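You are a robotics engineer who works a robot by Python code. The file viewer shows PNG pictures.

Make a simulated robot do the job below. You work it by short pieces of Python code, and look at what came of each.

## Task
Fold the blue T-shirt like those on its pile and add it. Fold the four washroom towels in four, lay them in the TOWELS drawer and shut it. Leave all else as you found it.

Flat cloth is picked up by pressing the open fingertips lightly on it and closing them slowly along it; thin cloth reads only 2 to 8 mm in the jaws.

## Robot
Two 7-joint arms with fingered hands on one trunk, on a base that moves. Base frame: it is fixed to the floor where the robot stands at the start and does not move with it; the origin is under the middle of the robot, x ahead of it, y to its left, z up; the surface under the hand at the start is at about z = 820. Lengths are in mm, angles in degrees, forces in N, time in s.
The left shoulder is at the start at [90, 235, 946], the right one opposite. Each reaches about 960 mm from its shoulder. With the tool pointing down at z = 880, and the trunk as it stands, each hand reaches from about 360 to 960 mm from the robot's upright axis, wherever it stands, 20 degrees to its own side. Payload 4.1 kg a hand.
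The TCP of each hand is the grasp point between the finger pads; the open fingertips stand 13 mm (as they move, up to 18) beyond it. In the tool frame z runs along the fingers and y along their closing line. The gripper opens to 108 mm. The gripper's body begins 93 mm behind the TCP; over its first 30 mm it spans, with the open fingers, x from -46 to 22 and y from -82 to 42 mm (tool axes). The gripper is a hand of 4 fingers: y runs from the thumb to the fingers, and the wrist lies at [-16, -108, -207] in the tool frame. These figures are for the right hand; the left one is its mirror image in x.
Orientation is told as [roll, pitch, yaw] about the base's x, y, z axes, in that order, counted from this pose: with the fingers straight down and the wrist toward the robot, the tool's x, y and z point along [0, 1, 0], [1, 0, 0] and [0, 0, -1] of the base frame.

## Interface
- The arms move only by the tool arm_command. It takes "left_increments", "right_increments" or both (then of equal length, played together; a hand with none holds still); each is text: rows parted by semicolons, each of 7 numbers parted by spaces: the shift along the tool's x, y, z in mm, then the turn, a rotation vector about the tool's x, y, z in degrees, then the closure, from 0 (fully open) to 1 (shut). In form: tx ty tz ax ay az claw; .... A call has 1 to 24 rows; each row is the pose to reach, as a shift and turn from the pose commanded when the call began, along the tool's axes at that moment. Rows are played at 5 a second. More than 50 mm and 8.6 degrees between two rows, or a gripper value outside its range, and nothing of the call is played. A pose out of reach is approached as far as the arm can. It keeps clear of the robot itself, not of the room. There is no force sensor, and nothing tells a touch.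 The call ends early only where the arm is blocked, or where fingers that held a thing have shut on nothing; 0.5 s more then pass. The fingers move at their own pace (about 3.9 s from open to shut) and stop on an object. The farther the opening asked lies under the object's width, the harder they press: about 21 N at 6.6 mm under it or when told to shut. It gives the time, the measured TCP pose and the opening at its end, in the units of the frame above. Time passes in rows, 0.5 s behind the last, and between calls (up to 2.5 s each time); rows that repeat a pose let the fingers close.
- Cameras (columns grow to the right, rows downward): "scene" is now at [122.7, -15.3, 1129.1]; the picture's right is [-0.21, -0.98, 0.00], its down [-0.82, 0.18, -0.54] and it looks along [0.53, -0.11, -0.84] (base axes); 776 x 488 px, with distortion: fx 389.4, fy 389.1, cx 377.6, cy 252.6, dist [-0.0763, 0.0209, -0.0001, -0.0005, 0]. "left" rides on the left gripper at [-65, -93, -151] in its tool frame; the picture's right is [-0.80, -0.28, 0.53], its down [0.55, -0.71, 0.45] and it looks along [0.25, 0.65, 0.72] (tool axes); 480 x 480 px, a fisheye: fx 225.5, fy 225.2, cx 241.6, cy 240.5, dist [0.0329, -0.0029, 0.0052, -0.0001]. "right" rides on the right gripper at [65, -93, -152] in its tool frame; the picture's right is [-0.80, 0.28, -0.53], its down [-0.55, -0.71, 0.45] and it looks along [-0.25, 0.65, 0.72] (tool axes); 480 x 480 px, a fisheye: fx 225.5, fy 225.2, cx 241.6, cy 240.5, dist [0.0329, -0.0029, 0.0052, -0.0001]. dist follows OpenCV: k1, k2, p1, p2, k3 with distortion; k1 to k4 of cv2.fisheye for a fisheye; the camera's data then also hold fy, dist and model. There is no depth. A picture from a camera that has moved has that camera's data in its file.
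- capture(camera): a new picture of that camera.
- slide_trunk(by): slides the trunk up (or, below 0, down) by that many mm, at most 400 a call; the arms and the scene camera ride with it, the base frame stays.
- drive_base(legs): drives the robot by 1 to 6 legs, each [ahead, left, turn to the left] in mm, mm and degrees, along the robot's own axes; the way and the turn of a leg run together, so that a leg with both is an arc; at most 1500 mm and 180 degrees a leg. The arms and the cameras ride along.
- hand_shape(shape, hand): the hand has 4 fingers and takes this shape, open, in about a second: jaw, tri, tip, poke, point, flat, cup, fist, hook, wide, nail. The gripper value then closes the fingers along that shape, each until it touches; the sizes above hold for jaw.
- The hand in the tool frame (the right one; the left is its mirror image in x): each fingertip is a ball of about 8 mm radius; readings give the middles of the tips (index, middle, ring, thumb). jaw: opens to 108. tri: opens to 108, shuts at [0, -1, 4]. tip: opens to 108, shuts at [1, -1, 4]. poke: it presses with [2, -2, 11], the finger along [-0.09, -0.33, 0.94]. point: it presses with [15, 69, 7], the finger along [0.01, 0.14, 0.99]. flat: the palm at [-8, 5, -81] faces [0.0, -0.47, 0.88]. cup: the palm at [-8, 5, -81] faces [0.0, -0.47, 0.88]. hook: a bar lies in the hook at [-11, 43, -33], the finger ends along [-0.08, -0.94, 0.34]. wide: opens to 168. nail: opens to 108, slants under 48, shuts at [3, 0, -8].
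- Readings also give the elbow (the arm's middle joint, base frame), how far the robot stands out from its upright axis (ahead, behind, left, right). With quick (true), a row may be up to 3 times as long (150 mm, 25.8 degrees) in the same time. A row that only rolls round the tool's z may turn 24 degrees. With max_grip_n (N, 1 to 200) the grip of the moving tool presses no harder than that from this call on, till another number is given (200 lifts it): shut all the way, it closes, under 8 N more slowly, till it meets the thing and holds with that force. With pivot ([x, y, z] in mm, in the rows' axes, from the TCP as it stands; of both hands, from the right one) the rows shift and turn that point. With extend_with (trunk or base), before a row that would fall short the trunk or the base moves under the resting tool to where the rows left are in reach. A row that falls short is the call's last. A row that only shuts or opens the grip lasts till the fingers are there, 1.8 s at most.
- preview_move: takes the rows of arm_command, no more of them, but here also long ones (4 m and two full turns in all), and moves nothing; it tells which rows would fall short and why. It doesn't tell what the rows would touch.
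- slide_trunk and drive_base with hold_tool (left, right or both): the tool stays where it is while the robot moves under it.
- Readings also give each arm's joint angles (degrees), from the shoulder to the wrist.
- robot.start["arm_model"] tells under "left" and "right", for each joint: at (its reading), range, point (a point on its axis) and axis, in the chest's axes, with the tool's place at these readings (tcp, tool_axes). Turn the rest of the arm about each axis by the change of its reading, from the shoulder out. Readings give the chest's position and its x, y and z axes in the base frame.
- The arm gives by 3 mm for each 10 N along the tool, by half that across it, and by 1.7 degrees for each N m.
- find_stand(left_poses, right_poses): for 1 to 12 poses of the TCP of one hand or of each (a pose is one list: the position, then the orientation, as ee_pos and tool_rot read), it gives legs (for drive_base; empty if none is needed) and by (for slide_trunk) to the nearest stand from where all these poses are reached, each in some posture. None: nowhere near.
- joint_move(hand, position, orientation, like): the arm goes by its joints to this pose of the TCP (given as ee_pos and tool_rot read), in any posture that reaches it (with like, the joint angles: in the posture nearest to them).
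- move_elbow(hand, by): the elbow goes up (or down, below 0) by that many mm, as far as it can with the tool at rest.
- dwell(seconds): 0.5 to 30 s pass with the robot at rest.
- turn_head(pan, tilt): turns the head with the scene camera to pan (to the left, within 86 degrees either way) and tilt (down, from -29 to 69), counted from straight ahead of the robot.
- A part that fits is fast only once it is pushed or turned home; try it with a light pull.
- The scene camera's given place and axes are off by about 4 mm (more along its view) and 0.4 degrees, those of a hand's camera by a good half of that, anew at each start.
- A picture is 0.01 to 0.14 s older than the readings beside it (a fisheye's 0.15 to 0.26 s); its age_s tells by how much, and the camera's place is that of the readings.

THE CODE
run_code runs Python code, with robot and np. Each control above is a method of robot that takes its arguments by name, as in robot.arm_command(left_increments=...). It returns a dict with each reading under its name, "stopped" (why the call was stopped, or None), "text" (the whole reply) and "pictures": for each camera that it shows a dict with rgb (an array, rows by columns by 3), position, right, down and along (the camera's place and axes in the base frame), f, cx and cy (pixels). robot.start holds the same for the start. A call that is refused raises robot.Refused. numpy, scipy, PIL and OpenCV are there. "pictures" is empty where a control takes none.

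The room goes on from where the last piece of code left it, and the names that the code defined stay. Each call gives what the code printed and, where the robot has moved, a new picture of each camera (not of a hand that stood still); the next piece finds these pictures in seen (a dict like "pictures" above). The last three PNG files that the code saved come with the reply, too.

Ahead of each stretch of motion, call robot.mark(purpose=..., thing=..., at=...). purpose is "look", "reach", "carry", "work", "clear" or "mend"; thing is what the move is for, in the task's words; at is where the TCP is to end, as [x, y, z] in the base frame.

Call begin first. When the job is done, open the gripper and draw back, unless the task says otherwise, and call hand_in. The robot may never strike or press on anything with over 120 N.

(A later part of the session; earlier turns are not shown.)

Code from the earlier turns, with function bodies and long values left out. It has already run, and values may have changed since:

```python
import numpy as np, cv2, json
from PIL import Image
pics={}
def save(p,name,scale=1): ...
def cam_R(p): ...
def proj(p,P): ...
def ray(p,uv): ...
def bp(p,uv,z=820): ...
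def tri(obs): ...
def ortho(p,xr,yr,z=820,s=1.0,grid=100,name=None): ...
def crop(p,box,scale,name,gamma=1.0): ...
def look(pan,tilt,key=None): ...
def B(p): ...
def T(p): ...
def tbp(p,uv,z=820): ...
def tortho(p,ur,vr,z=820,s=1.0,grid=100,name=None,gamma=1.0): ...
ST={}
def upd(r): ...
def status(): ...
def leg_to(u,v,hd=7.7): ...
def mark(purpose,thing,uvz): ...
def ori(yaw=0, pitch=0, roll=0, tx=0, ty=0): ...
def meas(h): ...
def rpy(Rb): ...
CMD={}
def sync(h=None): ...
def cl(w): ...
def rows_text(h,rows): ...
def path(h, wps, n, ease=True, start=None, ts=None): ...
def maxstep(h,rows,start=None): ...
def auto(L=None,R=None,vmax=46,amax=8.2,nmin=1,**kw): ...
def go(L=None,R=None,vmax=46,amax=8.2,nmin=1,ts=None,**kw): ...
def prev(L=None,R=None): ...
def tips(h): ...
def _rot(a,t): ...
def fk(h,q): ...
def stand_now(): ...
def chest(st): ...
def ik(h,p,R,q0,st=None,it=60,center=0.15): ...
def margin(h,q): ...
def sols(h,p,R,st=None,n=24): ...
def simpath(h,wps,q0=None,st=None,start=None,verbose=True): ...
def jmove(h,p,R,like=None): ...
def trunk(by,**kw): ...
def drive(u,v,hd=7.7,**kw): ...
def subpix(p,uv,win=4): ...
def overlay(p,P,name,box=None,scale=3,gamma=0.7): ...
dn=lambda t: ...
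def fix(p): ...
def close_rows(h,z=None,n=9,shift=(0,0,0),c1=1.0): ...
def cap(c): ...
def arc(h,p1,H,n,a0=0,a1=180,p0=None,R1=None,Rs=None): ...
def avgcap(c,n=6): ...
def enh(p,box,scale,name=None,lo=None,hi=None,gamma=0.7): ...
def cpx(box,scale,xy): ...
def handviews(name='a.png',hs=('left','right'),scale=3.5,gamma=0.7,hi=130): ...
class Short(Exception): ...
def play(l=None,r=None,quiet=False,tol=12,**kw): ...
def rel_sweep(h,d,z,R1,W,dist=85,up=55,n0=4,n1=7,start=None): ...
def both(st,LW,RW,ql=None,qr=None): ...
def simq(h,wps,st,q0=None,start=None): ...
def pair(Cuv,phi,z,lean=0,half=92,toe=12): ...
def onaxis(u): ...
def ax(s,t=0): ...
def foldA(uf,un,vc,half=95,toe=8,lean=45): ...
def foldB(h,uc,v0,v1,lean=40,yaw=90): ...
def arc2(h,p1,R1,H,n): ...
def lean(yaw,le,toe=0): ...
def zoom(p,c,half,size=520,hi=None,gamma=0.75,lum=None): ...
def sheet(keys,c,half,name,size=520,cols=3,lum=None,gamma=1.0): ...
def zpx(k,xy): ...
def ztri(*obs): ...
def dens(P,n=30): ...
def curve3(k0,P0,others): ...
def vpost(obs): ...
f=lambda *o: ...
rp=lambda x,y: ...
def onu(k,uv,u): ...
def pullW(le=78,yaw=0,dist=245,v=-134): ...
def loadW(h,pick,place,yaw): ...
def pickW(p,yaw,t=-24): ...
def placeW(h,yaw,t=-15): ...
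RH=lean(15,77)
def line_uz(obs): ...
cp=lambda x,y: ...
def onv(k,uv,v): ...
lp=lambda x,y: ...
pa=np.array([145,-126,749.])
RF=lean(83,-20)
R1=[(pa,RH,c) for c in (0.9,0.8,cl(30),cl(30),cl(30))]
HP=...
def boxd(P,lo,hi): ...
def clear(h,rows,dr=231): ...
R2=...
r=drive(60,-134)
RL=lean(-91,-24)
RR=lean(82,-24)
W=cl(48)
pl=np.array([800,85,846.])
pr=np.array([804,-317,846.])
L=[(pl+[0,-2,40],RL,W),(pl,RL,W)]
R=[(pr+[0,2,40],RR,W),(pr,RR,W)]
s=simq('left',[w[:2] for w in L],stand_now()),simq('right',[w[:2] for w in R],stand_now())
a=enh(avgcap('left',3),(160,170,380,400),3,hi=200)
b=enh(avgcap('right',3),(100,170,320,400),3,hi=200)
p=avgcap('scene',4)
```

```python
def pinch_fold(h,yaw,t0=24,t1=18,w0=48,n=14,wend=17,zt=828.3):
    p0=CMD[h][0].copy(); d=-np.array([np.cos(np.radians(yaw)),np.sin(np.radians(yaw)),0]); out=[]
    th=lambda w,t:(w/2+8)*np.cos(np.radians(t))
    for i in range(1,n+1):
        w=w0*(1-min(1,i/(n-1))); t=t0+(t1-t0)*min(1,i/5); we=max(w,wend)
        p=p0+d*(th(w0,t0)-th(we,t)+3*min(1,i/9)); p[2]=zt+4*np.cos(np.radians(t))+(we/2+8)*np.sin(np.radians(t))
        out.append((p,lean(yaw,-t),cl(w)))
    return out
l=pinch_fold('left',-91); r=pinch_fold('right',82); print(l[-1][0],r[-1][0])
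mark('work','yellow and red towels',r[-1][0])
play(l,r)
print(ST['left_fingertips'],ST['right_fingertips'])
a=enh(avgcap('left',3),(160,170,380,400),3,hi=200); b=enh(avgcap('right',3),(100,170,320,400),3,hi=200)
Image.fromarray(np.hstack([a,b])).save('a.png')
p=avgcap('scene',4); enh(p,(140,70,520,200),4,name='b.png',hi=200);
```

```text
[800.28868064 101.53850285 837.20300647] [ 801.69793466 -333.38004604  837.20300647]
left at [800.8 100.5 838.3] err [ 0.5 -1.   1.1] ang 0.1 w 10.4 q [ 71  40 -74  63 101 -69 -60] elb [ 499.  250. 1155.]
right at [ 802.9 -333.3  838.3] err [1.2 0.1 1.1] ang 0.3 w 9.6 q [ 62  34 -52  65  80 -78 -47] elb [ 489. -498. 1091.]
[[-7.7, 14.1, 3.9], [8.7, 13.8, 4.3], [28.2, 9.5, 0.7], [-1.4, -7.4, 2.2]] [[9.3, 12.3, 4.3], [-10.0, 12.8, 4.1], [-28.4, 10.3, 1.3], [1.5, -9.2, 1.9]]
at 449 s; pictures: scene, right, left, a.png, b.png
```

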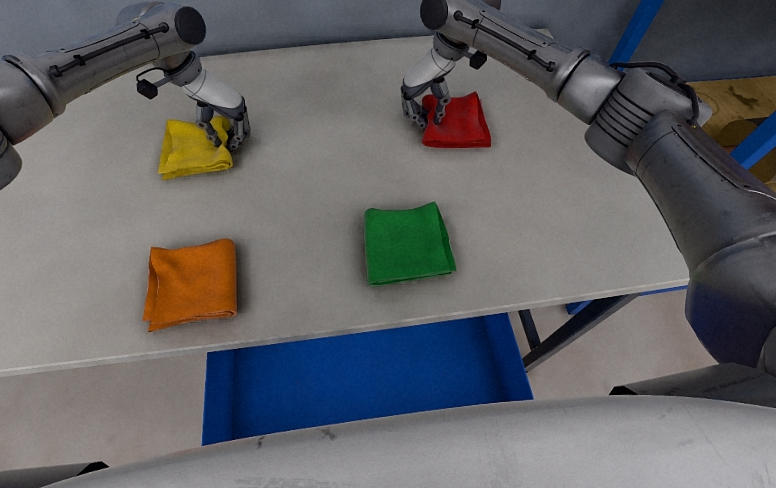

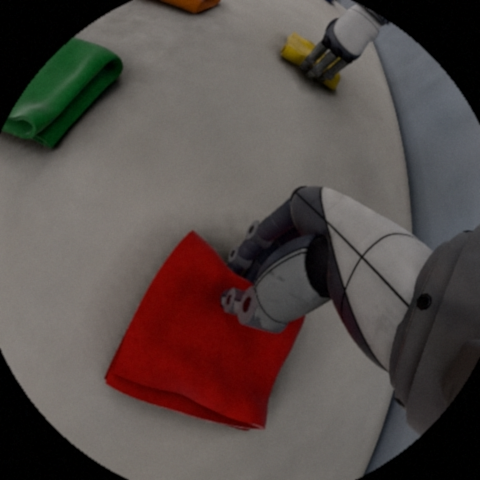

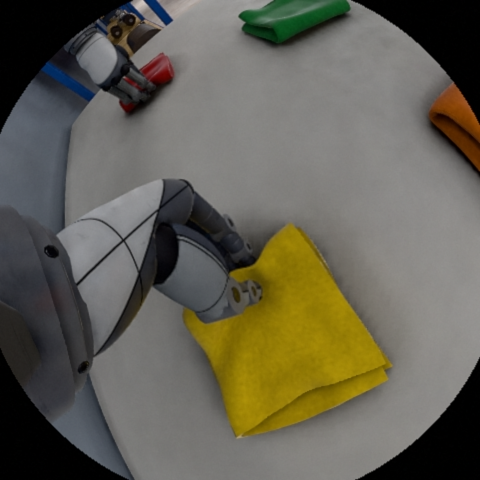

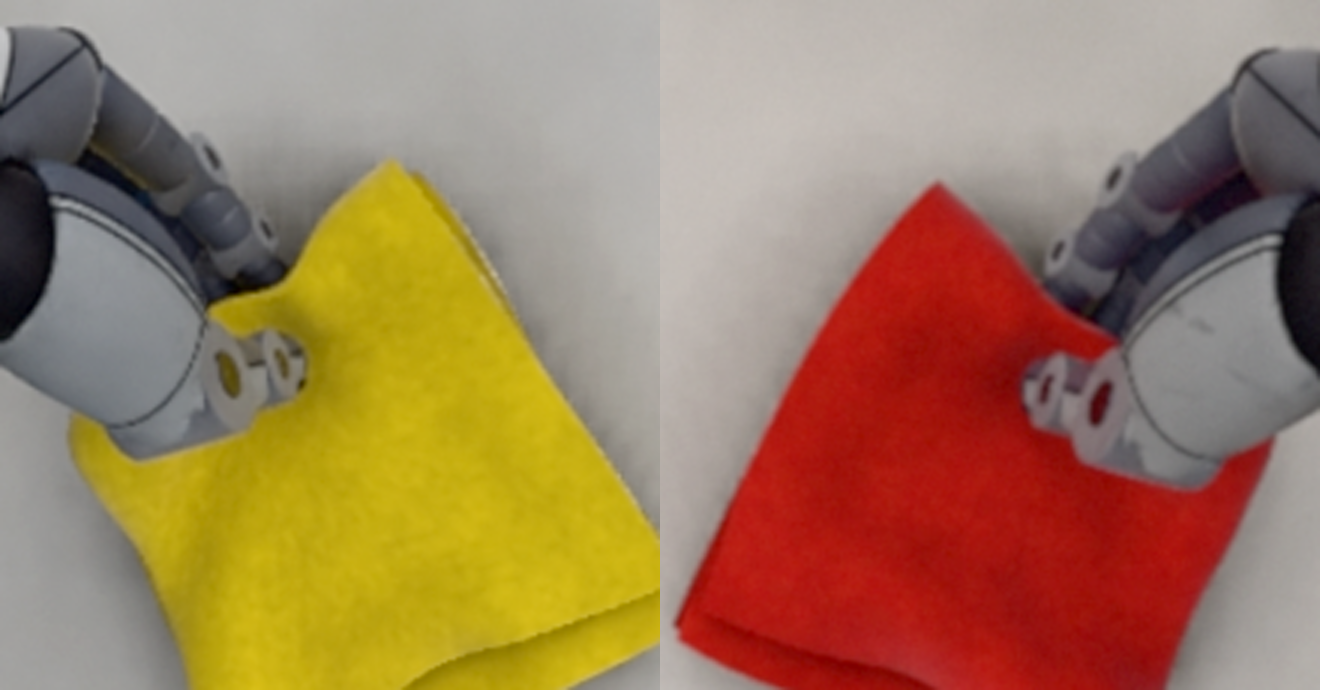

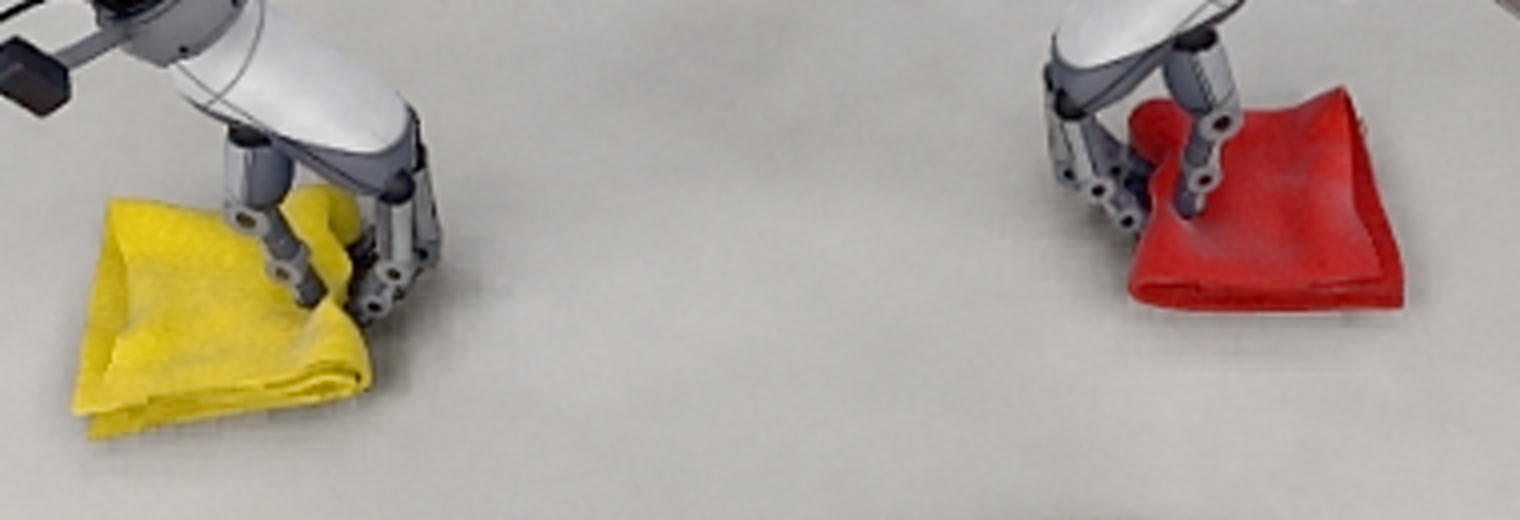

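```python
RL=lean(-90,-18); RR=lean(90,-18)
L=[([795,100,900],lean(-91,-18)),([730,70,990],RL),([548,25,1005],RL)]
R=[([797,-333,900],lean(83,-18)),([730,-318,990],lean(87,-18)),([548,-293,1005],RR)]
s=simq('left',L,stand_now()),simq('right',R,stand_now()); print(s); assert max(s[0][0],s[1][0])<3
mark('carry','yellow and red towels',[548,-293,1005])
go(L,R,vmax=30)
print(ST['left_fingertips'],ST['right_fingertips'])
pics['zl5'],pics['zr5'],pics['z5']=avgcap('left',3),avgcap('right',3),avgcap('scene',4)
a=enh(pics['zl5'],(160,170,420,440),2.8,hi=200); b=enh(pics['zr5'],(60,170,320,440),2.8,hi=200)
Image.fromarray(np.hstack([a,b])).save('a.png')
```

```text
((0, 13), (0, 13))
left at [ 548.8   25.  1003.7] err [ 0.8 -0.  -1.3] ang 0.3 w 8.4 q [ 80  67 -73 132  97 -66  -9] elb [ 418.  374. 1271.]
right at [ 548.5 -293.1 1003.7] err [ 0.5 -0.1 -1.3] ang 0.2 w 8.0 q [ 56  57 -42 132  91 -89  -8] elb [ 419. -632. 1139.]
[[-9.1, 12.0, 4.1], [10.0, 13.1, 4.3], [28.9, 8.7, 0.3], [-1.0, -9.5, 1.9]] [[8.7, 10.6, 4.4], [-10.0, 12.8, 4.1], [-28.2, 9.1, 0.9], [1.5, -9.2, 1.9]]
at 456 s; pictures: scene, right, left, a.png
```

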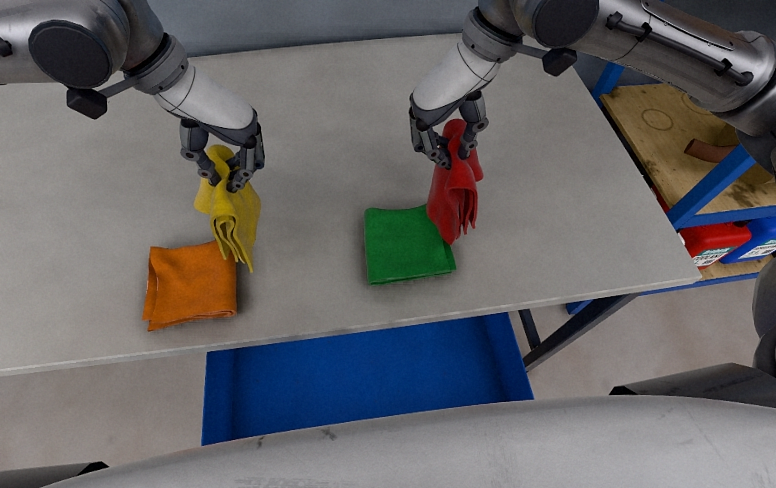

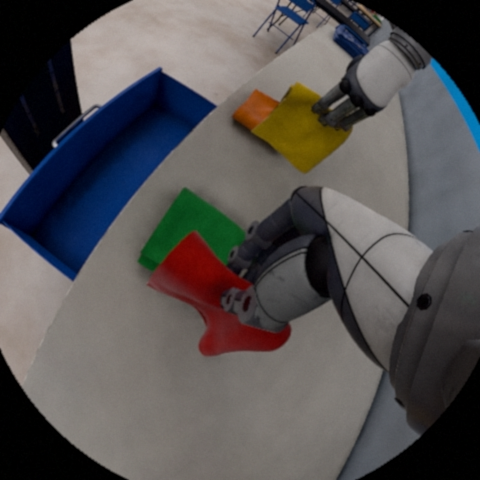

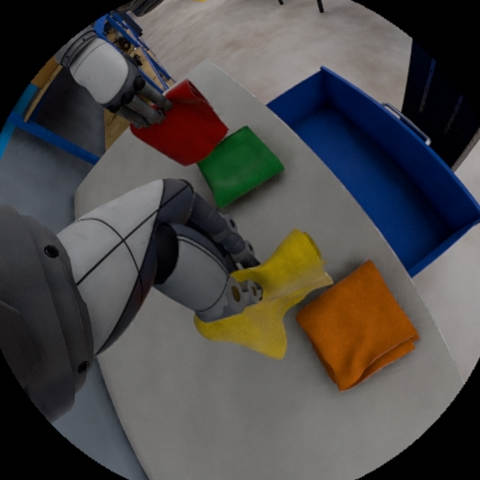

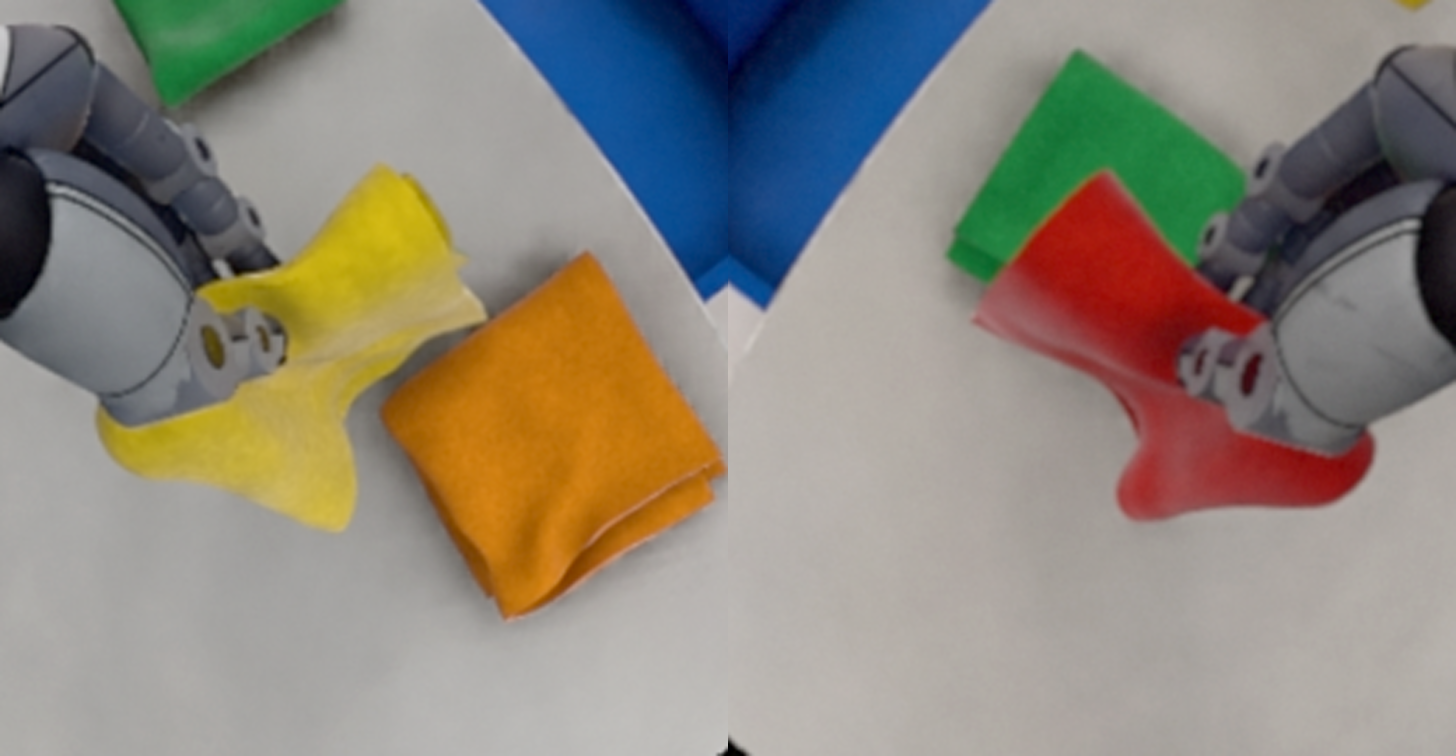

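```python
mark('carry','yellow and red towels',[285,-293,1005])
r=drive(-206,-134); print(r['stopped']); status()
pics['zl6'],pics['zr6'],pics['z6']=avgcap('left',3),avgcap('right',3),avgcap('scene',4)
sheet(['z6','zl6','zr6'],(290,-134,930),290,'a.png',size=800,cols=2,gamma=0.8)
```

```text
None
left uvz [ 288.4   24.1 1003.5] rot [0.0, 18.1, -82.6] w 8.4 q [ 80.  67. -73. 133.  97. -66.  -9.] elb [ 158.  374. 1270.]
right uvz [ 287.7 -294.1 1003.7] rot [0.1, 17.8, 97.7] w 8.0 q [ 56.  57. -42. 132.  91. -89.  -8.] elb [ 158. -632. 1139.]
base uv [-198. -133.] hd 7.6 chest z 1207.2 t 458.4 stopped None
at 460 s; pictures: scene, right, left, a.png
```

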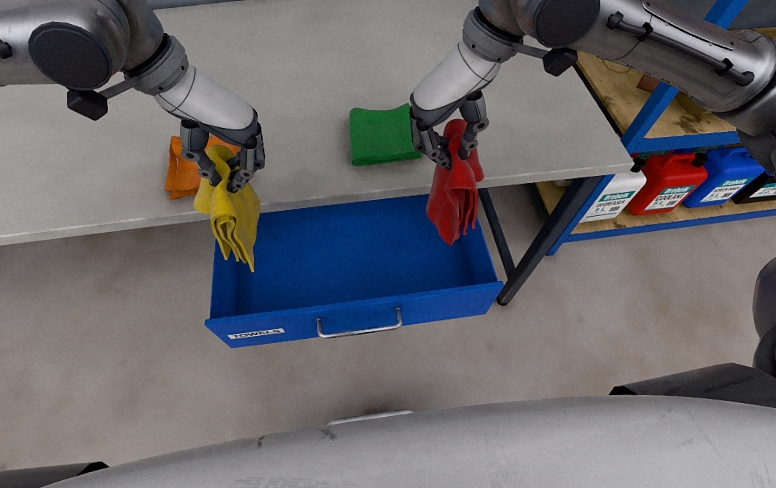

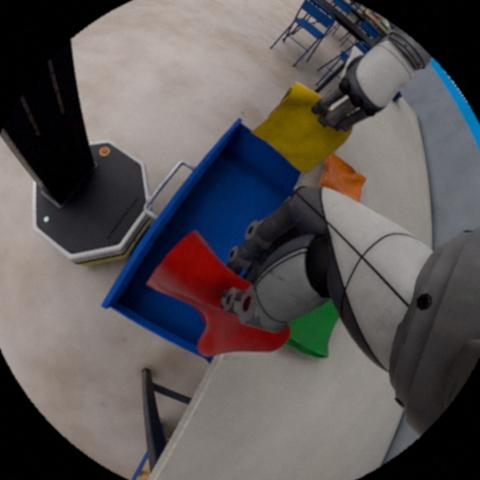

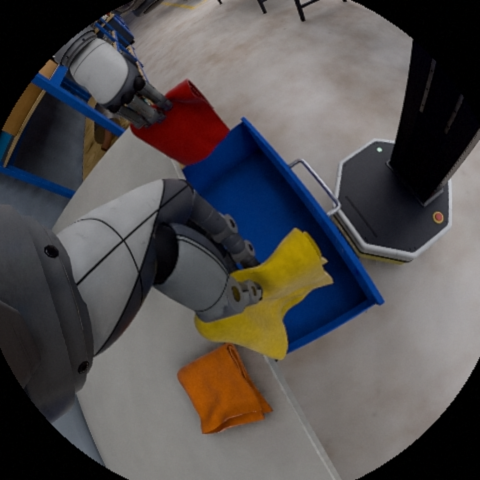

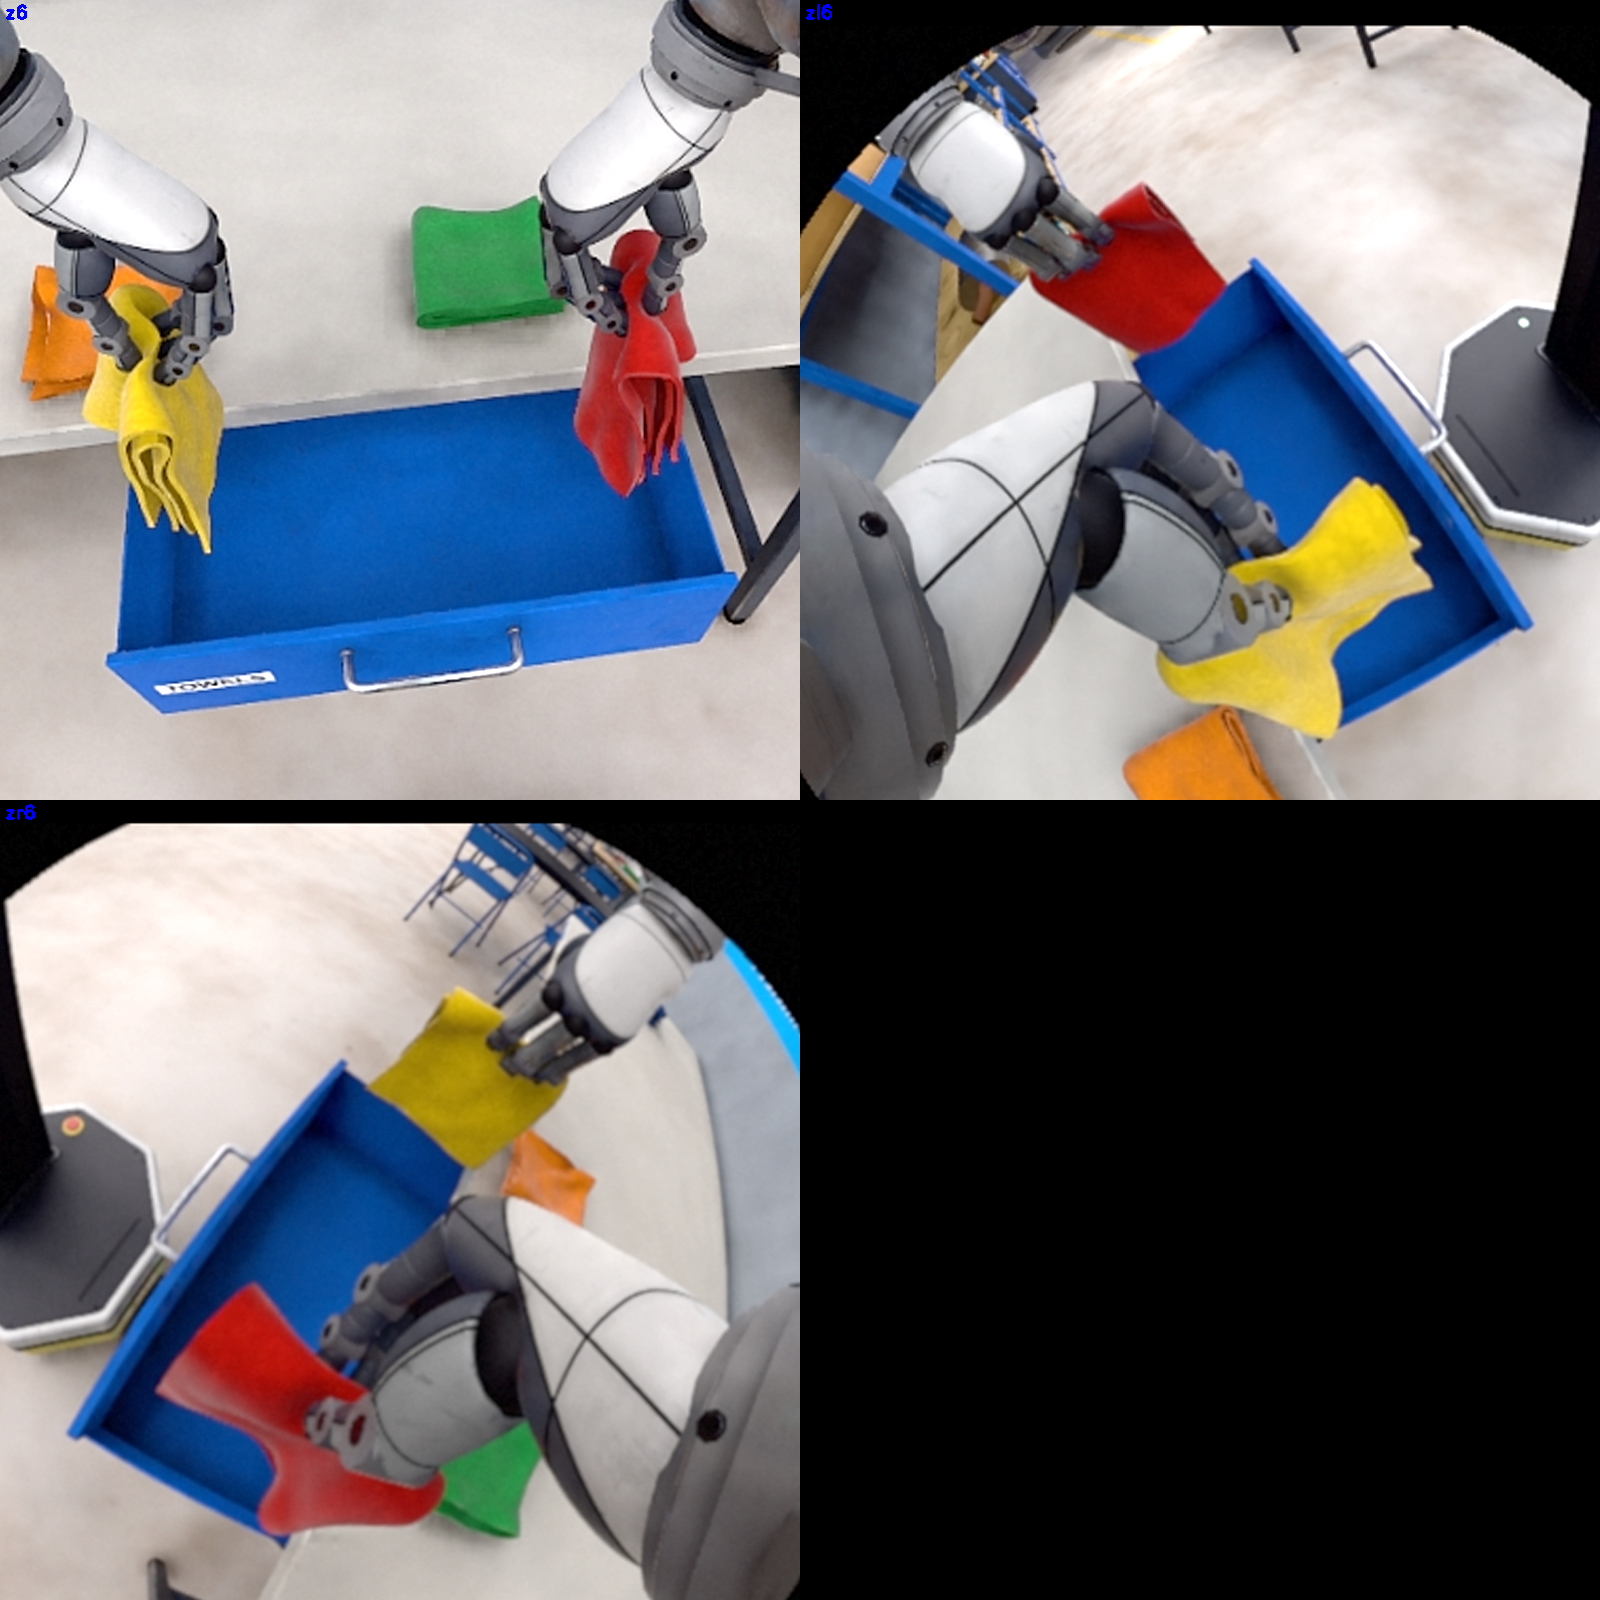

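```python
print('Y near low inner',ztri(('z6',(209,552)),('zr6',(368,1087)),('zl6',(1421,545))))
print('Y near low outer',ztri(('z6',(150,527)),('zl6',(1433,587))))
print('Y far low inner',ztri(('z6',(222,402)),('zr6',(472,1168))),'far low outer',ztri(('z6',(85,420)),('zl6',(1330,738))))
print('R near low inner',ztri(('z6',(625,497)),('zl6',(1226,285))),'outer',ztri(('z6',(675,462)),('zr6',(156,1392))))
print('R far low inner',ztri(('z6',(576,425)),('zl6',(1155,353))),'outer',ztri(('z6',(694,355)),('zr6',(268,1533))))
print('face top L',ztri(('z6',(107,656)),('zl6',(1532,624)),('zr6',(344,1060))),'R',ztri(('z6',(735,572)),('zl6',(1255,258)),('zr6',(69,1433))))
print('floor FL',ztri(('zl6',(1426,587)),('zr6',(322,1140))),'FR',ztri(('zl6',(1283,335)),('zr6',(163,1390))))
print(onv('z6',zpx('z6',(173,620)),116),onv('z6',zpx('z6',(662,560)),-383),onv('zl6',zpx('zl6',(1283,335)),-383),onv('zr6',zpx('zr6',(322,1140)),116),tbp(pics['z6'],zpx('z6',(400,388)),820))
```

```text
Y near low inner (array([223.,  22., 858.]), array([2.4, 1.3, 3.5]))
Y near low outer (array([228.,  53., 896.]), array([1.5, 1.5]))
Y far low inner (array([358.,  12., 868.]), array([1., 1.])) far low outer (array([329., 106., 900.]), array([0.6, 0.6]))
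R near low inner (array([ 227., -295.,  859.]), array([1.7, 1.7])) outer (array([ 224., -326.,  908.]), array([2.5, 2.5]))
R far low inner (array([ 320., -279.,  850.]), array([10.9, 10.9])) outer (array([ 326., -370.,  900.]), array([1.9, 1.9]))
face top L (array([178., 121., 786.]), array([4. , 4.3, 3.4])) R (array([ 179., -390.,  787.]), array([6.2, 6. , 3.4]))
floor FL (array([227.,  43., 717.]), array([8.5, 8.5])) FR (array([ 217., -316.,  709.]), array([10.1, 10.1]))
[268. 116. 654.] [ 279. -383.  629.] [ 204. -383.  627.] [218. 116. 628.] [[ 390. -133.  820.]]
at 460 s; pictures: none, as the robot has not moved
```

```python
def layW(h,dz=0,u=284):
    s=1 if h=='left' else -1; c=-134; y=-90*s
    pre=[([u,c+s*156,882+dz*0.3],lean(y,-18)),([u,c+s*180,812+dz],lean(y,-20))]
    lay=[([u,c+s*134,786+dz],lean(y,-24)),([u,c+s*89,751+dz],lean(y,-24)),([u,c+s*63,714+dz],lean(y,-21)),([u,c+s*53,681+dz],lean(y,-18))]
    return pre,lay
pL,lL=layW('left'); pR,lR=layW('right')
simpath('left',pL+lL,st=stand_now()); simpath('right',pR+lR,st=stand_now())
l=path('left',pL,8)
l+=path('left',lL,10,start=l[-1]); r=path('right',pR,18)
print(maxstep('left',l),maxstep('right',r),clear('left',l),clear('right',r+lR))
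rr=prev([w[:2] for w in l],[w[:2] for w in r])
```

```text
left [284.  22. 882.] [ 67  62 -79 130  78 -60  -8] err 0 marg 12 elb [ 166.  369. 1187.]
   left [284  46 812] [ 59  60 -82 125  70 -59 -11] err 0 marg 16 elb [ 154.  372. 1142.]
   left [284   0 786] [ 58  50 -83 121  65 -64  -5] err 0 marg 21 elb [ 182.  325. 1106.]
   left [284 -45 751] [ 56  42 -84 115  61 -65  -3] err 0 marg 26 elb [ 194.  285. 1069.]
   left [284 -71 714] [ 52  38 -83 110  57 -62  -5] err 0 marg 31 elb [ 186.  267. 1035.]
   left [284 -81 681] [ 48  35 -82 105  55 -58  -8] err 0 marg 36 elb [ 171.  261. 1008.]
   right [ 284. -290.  882.] [ 52  56 -61 129  76 -74 -11] err 0 marg 12 elb [ 146. -636. 1110.]
   right [ 284 -314  812] [ 48  56 -68 125  69 -69 -15] err 0 marg 17 elb [ 131. -641. 1089.]
   right [ 284 -268  786] [ 52  48 -74 121  63 -72  -8] err 0 marg 21 elb [ 164. -594. 1068.]
   right [ 284 -223  751] [ 52  40 -78 115  59 -70  -5] err 0 marg 26 elb [ 180. -553. 1044.]
   right [ 284 -197  714] [ 50  36 -79 110  57 -65  -7] err 0 marg 32 elb [ 175. -535. 1019.]
   right [ 284 -187  681] [ 46  34 -79 105  55 -60 -10] err 0 marg 37 elb [ 162. -528.  997.]
(np.float64(30.68618346470383), np.float64(1.7082471147316394)) (np.float64(12.373577873420349), np.float64(0.3227172819963741)) {'table': 56, 'front': 71, 'sideL': 51, 'sideR': 226, 'handle': 90} {'table': 56, 'front': 71, 'sideL': 227, 'sideR': 50, 'handle': 90}
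every row is in reach
left fingertips at the last pose, as now bent (base frame): [[284.0, -53.0, 674.0], [303.0, -52.0, 674.0], [321.0, -46.0, 679.0], [290.0, -33.0, 682.0]]
right fingertips at the last pose, as now bent (base frame): [[313.0, -265.0, 805.0], [331.0, -261.0, 804.0], [350.0, -261.0, 808.0], [323.0, -283.0, 814.0]]
at 460 s; pictures: scene
```

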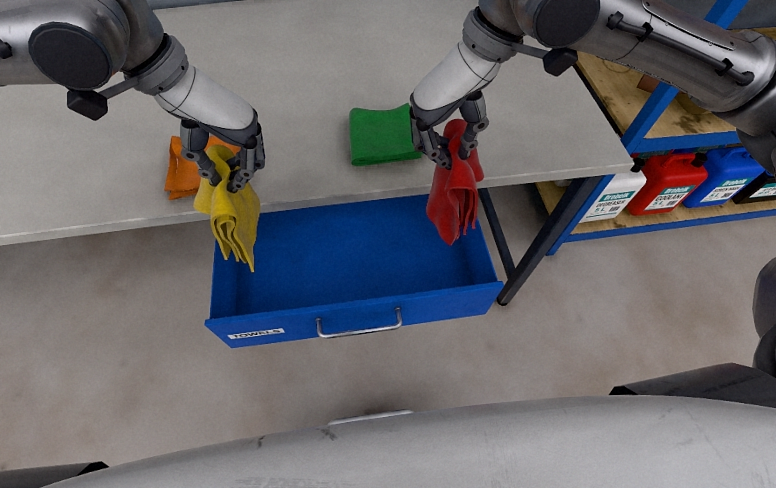

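```python
mark('carry','yellow towel',[284,-81,681])
play(l,r)
print(tips('left'))
p=avgcap('scene',4); enh(p,(170,130,520,350),4,name='a.png',hi=200)
pics['zl7']=avgcap('left',3); enh(pics['zl7'],(160,170,440,460),3,hi=200,name='b.png');
```

```text
left at [283.7 -81.7 682. ] err [-0.3 -0.7  1. ] ang 0.3 w 7.6 q [ 54  36 -89 106  56 -53  -3] elb [ 189.  259. 1036.]
right at [ 283.4 -313.7  812.4] err [-0.6  0.3  0.4] ang 0.4 w 8.0 q [ 40  52 -56 125  67 -78 -18] elb [ 107. -633. 1041.]
[[274.6 -91.9 674.3]
 [293.6 -92.8 673.4]
 [311.4 -88.6 680. ]
 [282.7 -72.1 683.2]]
at 465 s; pictures: scene, right, left, a.png, b.png
```

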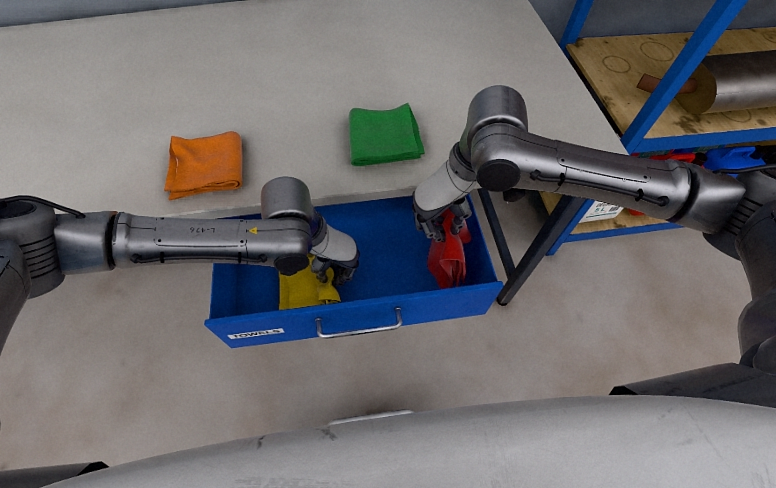

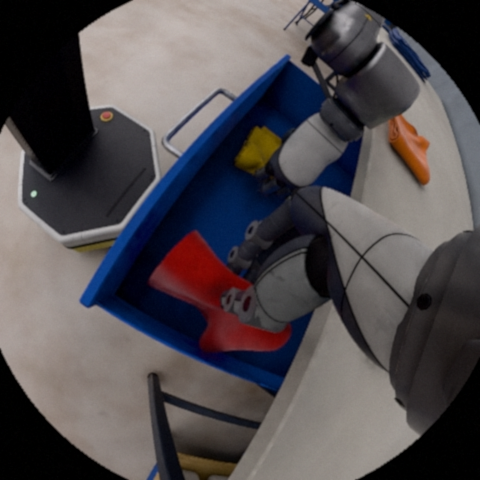

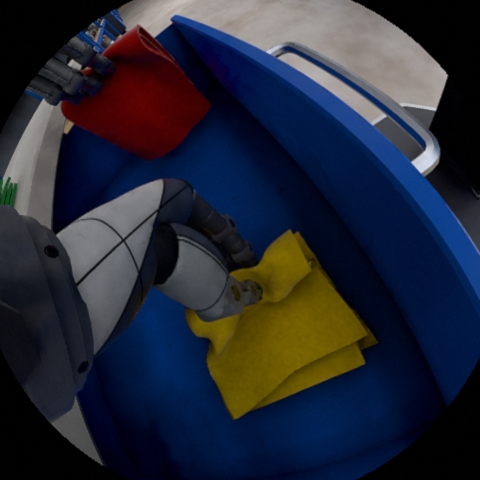

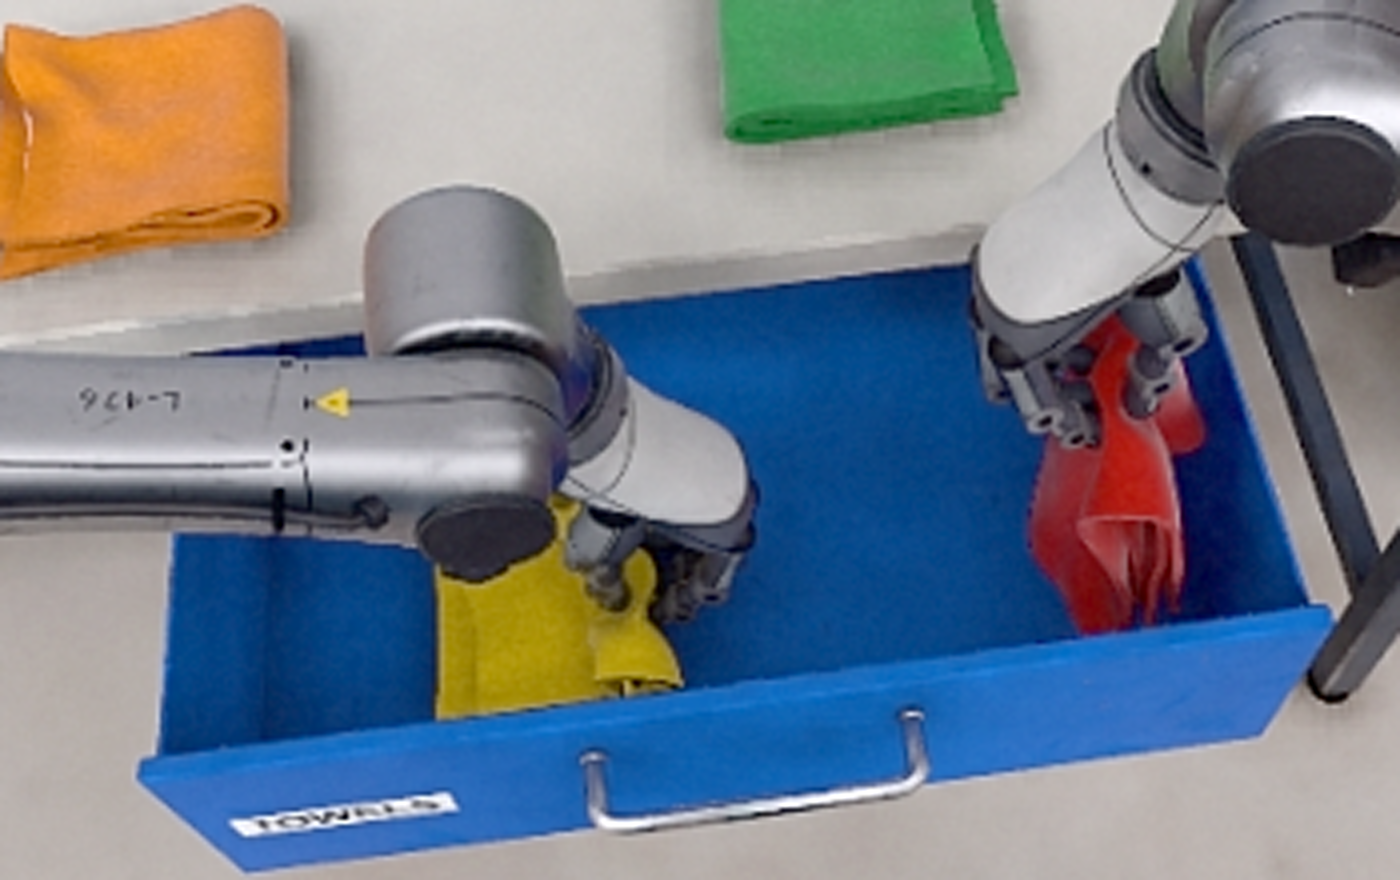

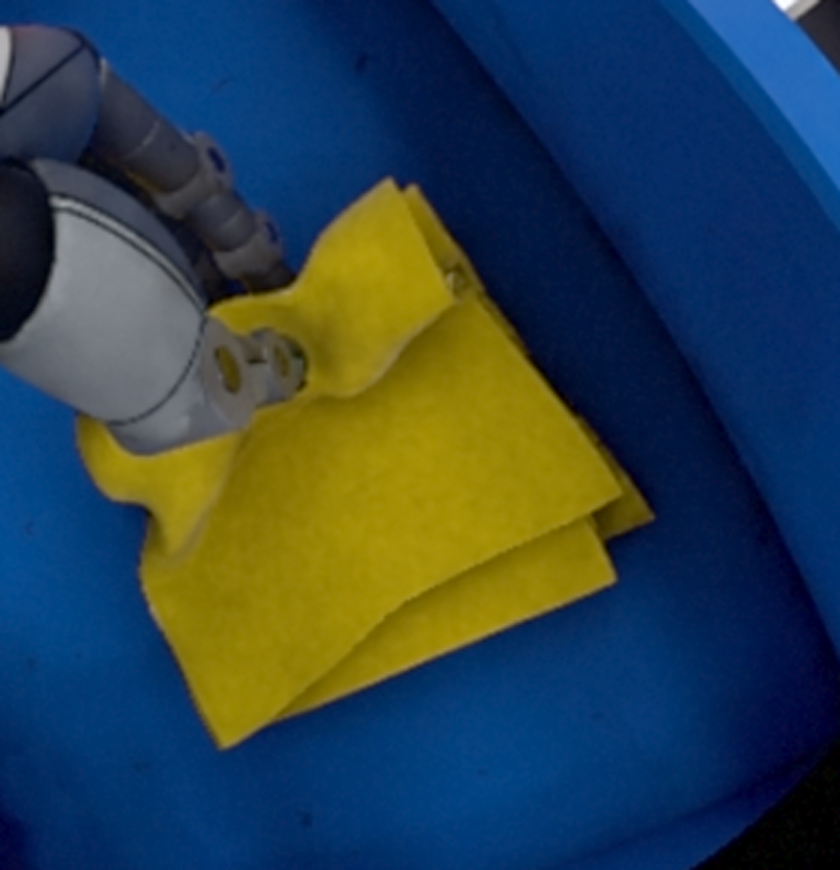

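```python
Rl=lean(-90,-18)
l=[([284,-88,680],Rl,0.9),([284,-94,679],Rl,0.8),([284,-97,679],Rl,cl(34)),([284,-98,680],Rl,cl(38)),([284,-99,681],Rl,cl(40)),([284,-102,684],Rl,cl(42)),([284,-106,692],Rl,cl(44))]
l=[(np.array(p,float),R,c) for p,R,c in l]
RO=lean(-86,-24); po=np.array([492,77,846.])
l+=path('left',[([284,-102,740],Rl,cl(46)),([290,-50,860],Rl,cl(48)),([400,40,915],RO,cl(48)),(po+[0,-2,45],RO,cl(48))],14,start=l[-1])
print(maxstep('left',l),clear('left',l),simq('left',[w[:2] for w in l[6::2]],stand_now()))
mark('clear','yellow towel',po+[0,-2,45])
play(l,None)
p=avgcap('scene',4); pics['z8']=p; tortho(p,(150,520),(-420,150),z=672,s=2,grid=50,name='a.png',gamma=0.7)
pics['zr8']=avgcap('right',3); enh(pics['zr8'],(130,50,380,380),3,hi=200,name='b.png');
```

```text
(np.float64(40.71732681551756), np.float64(1.6513089630508895)) {'table': 48, 'front': 69, 'sideL': 140, 'sideR': 201, 'handle': 90} (0, 19)
left at [491.   75.1 890.3] err [-1.   0.1 -0.7] ang 0.3 w 46.0 q [ 75  48 -77  85  95 -70 -36] elb [ 226.  286. 1192.]
at 470 s; pictures: scene, left, a.png, b.png
```

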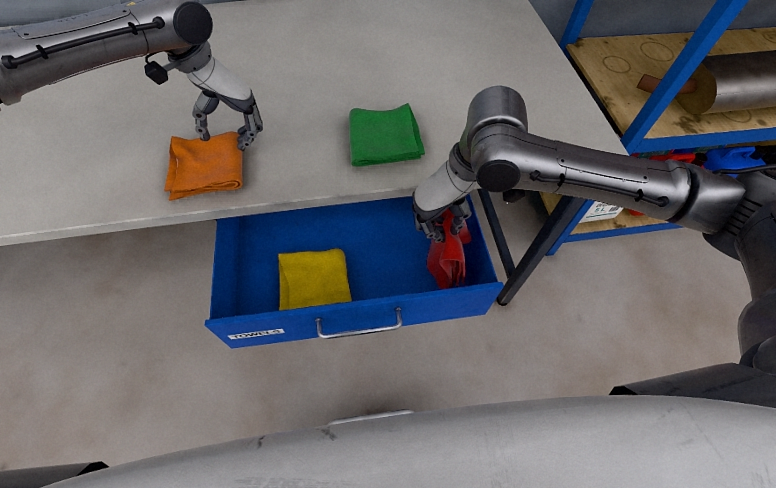

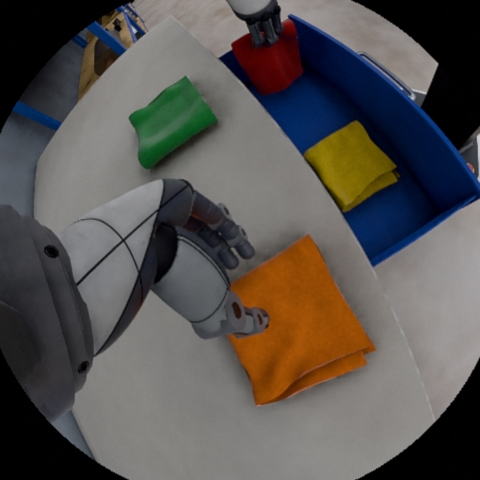

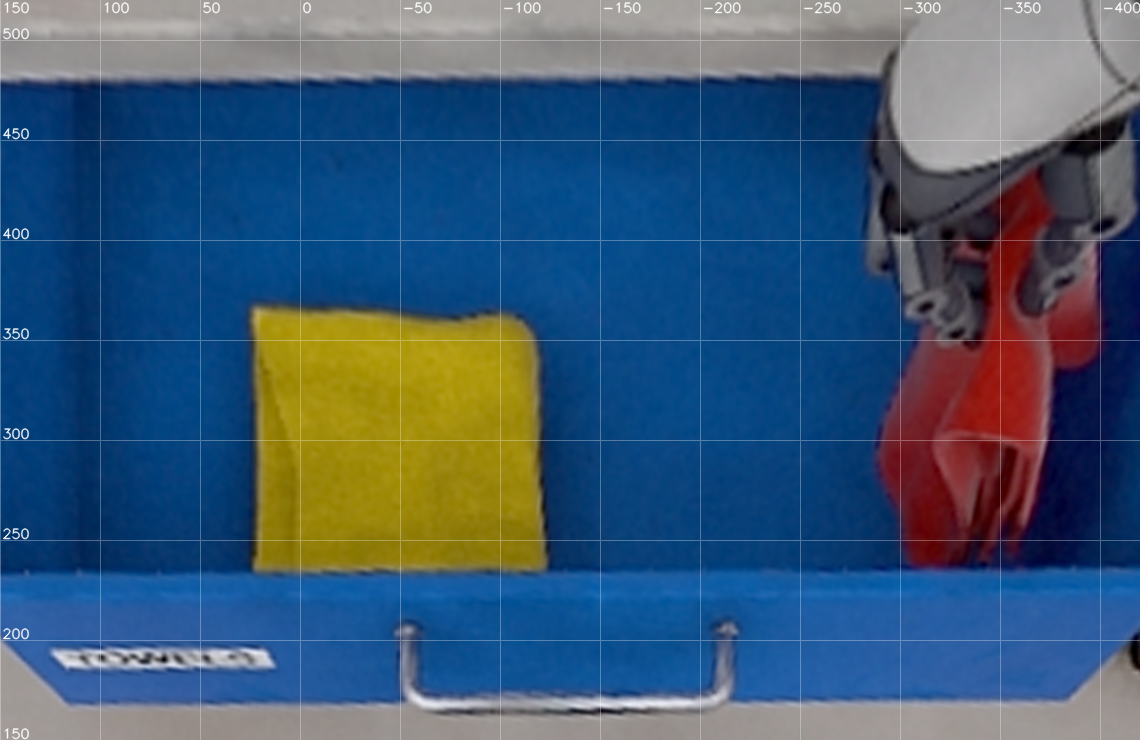

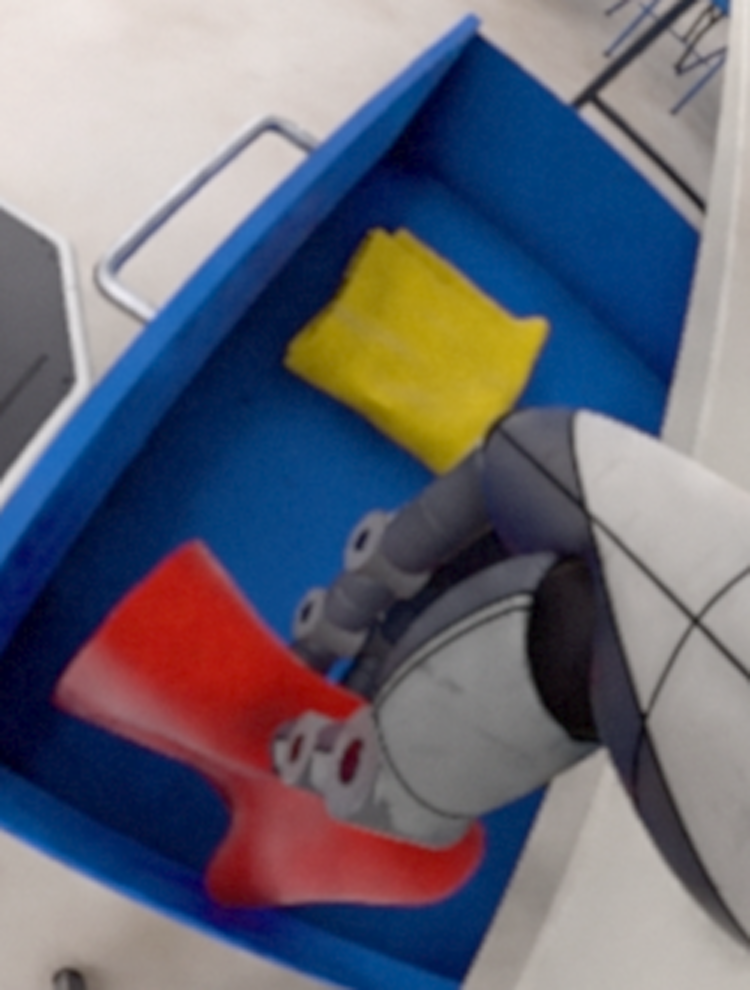

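```python
y=90
lR=[([284,-326,804],lean(y,-21)),([284,-286,781],lean(y,-24)),([284,-240,749],lean(y,-24)),([284,-212,713],lean(y,-21)),([284,-200,681],lean(y,-18))]
r=path('right',lR,11); print(maxstep('right',r),clear('right',r))
mark('carry','red towel',[284,-200,681])
play(None,r)
p=avgcap('scene',4); enh(p,(170,130,520,350),4,name='a.png',hi=200)
pics['zr9']=avgcap('right',3); enh(pics['zr9'],(40,170,320,460),3,hi=160,name='b.png');
```

```text
(np.float64(23.27897482984652), np.float64(1.5745878676459106)) {'table': 56, 'front': 71, 'sideL': 240, 'sideR': 36, 'handle': 90}
right at [ 284.1 -199.5  681.7] err [0.1 0.5 0.7] ang 0.1 w 5.2 q [ 37  33 -67 106  52 -70 -18] elb [ 119. -529.  954.]
at 474 s; pictures: scene, right, a.png, b.png
```

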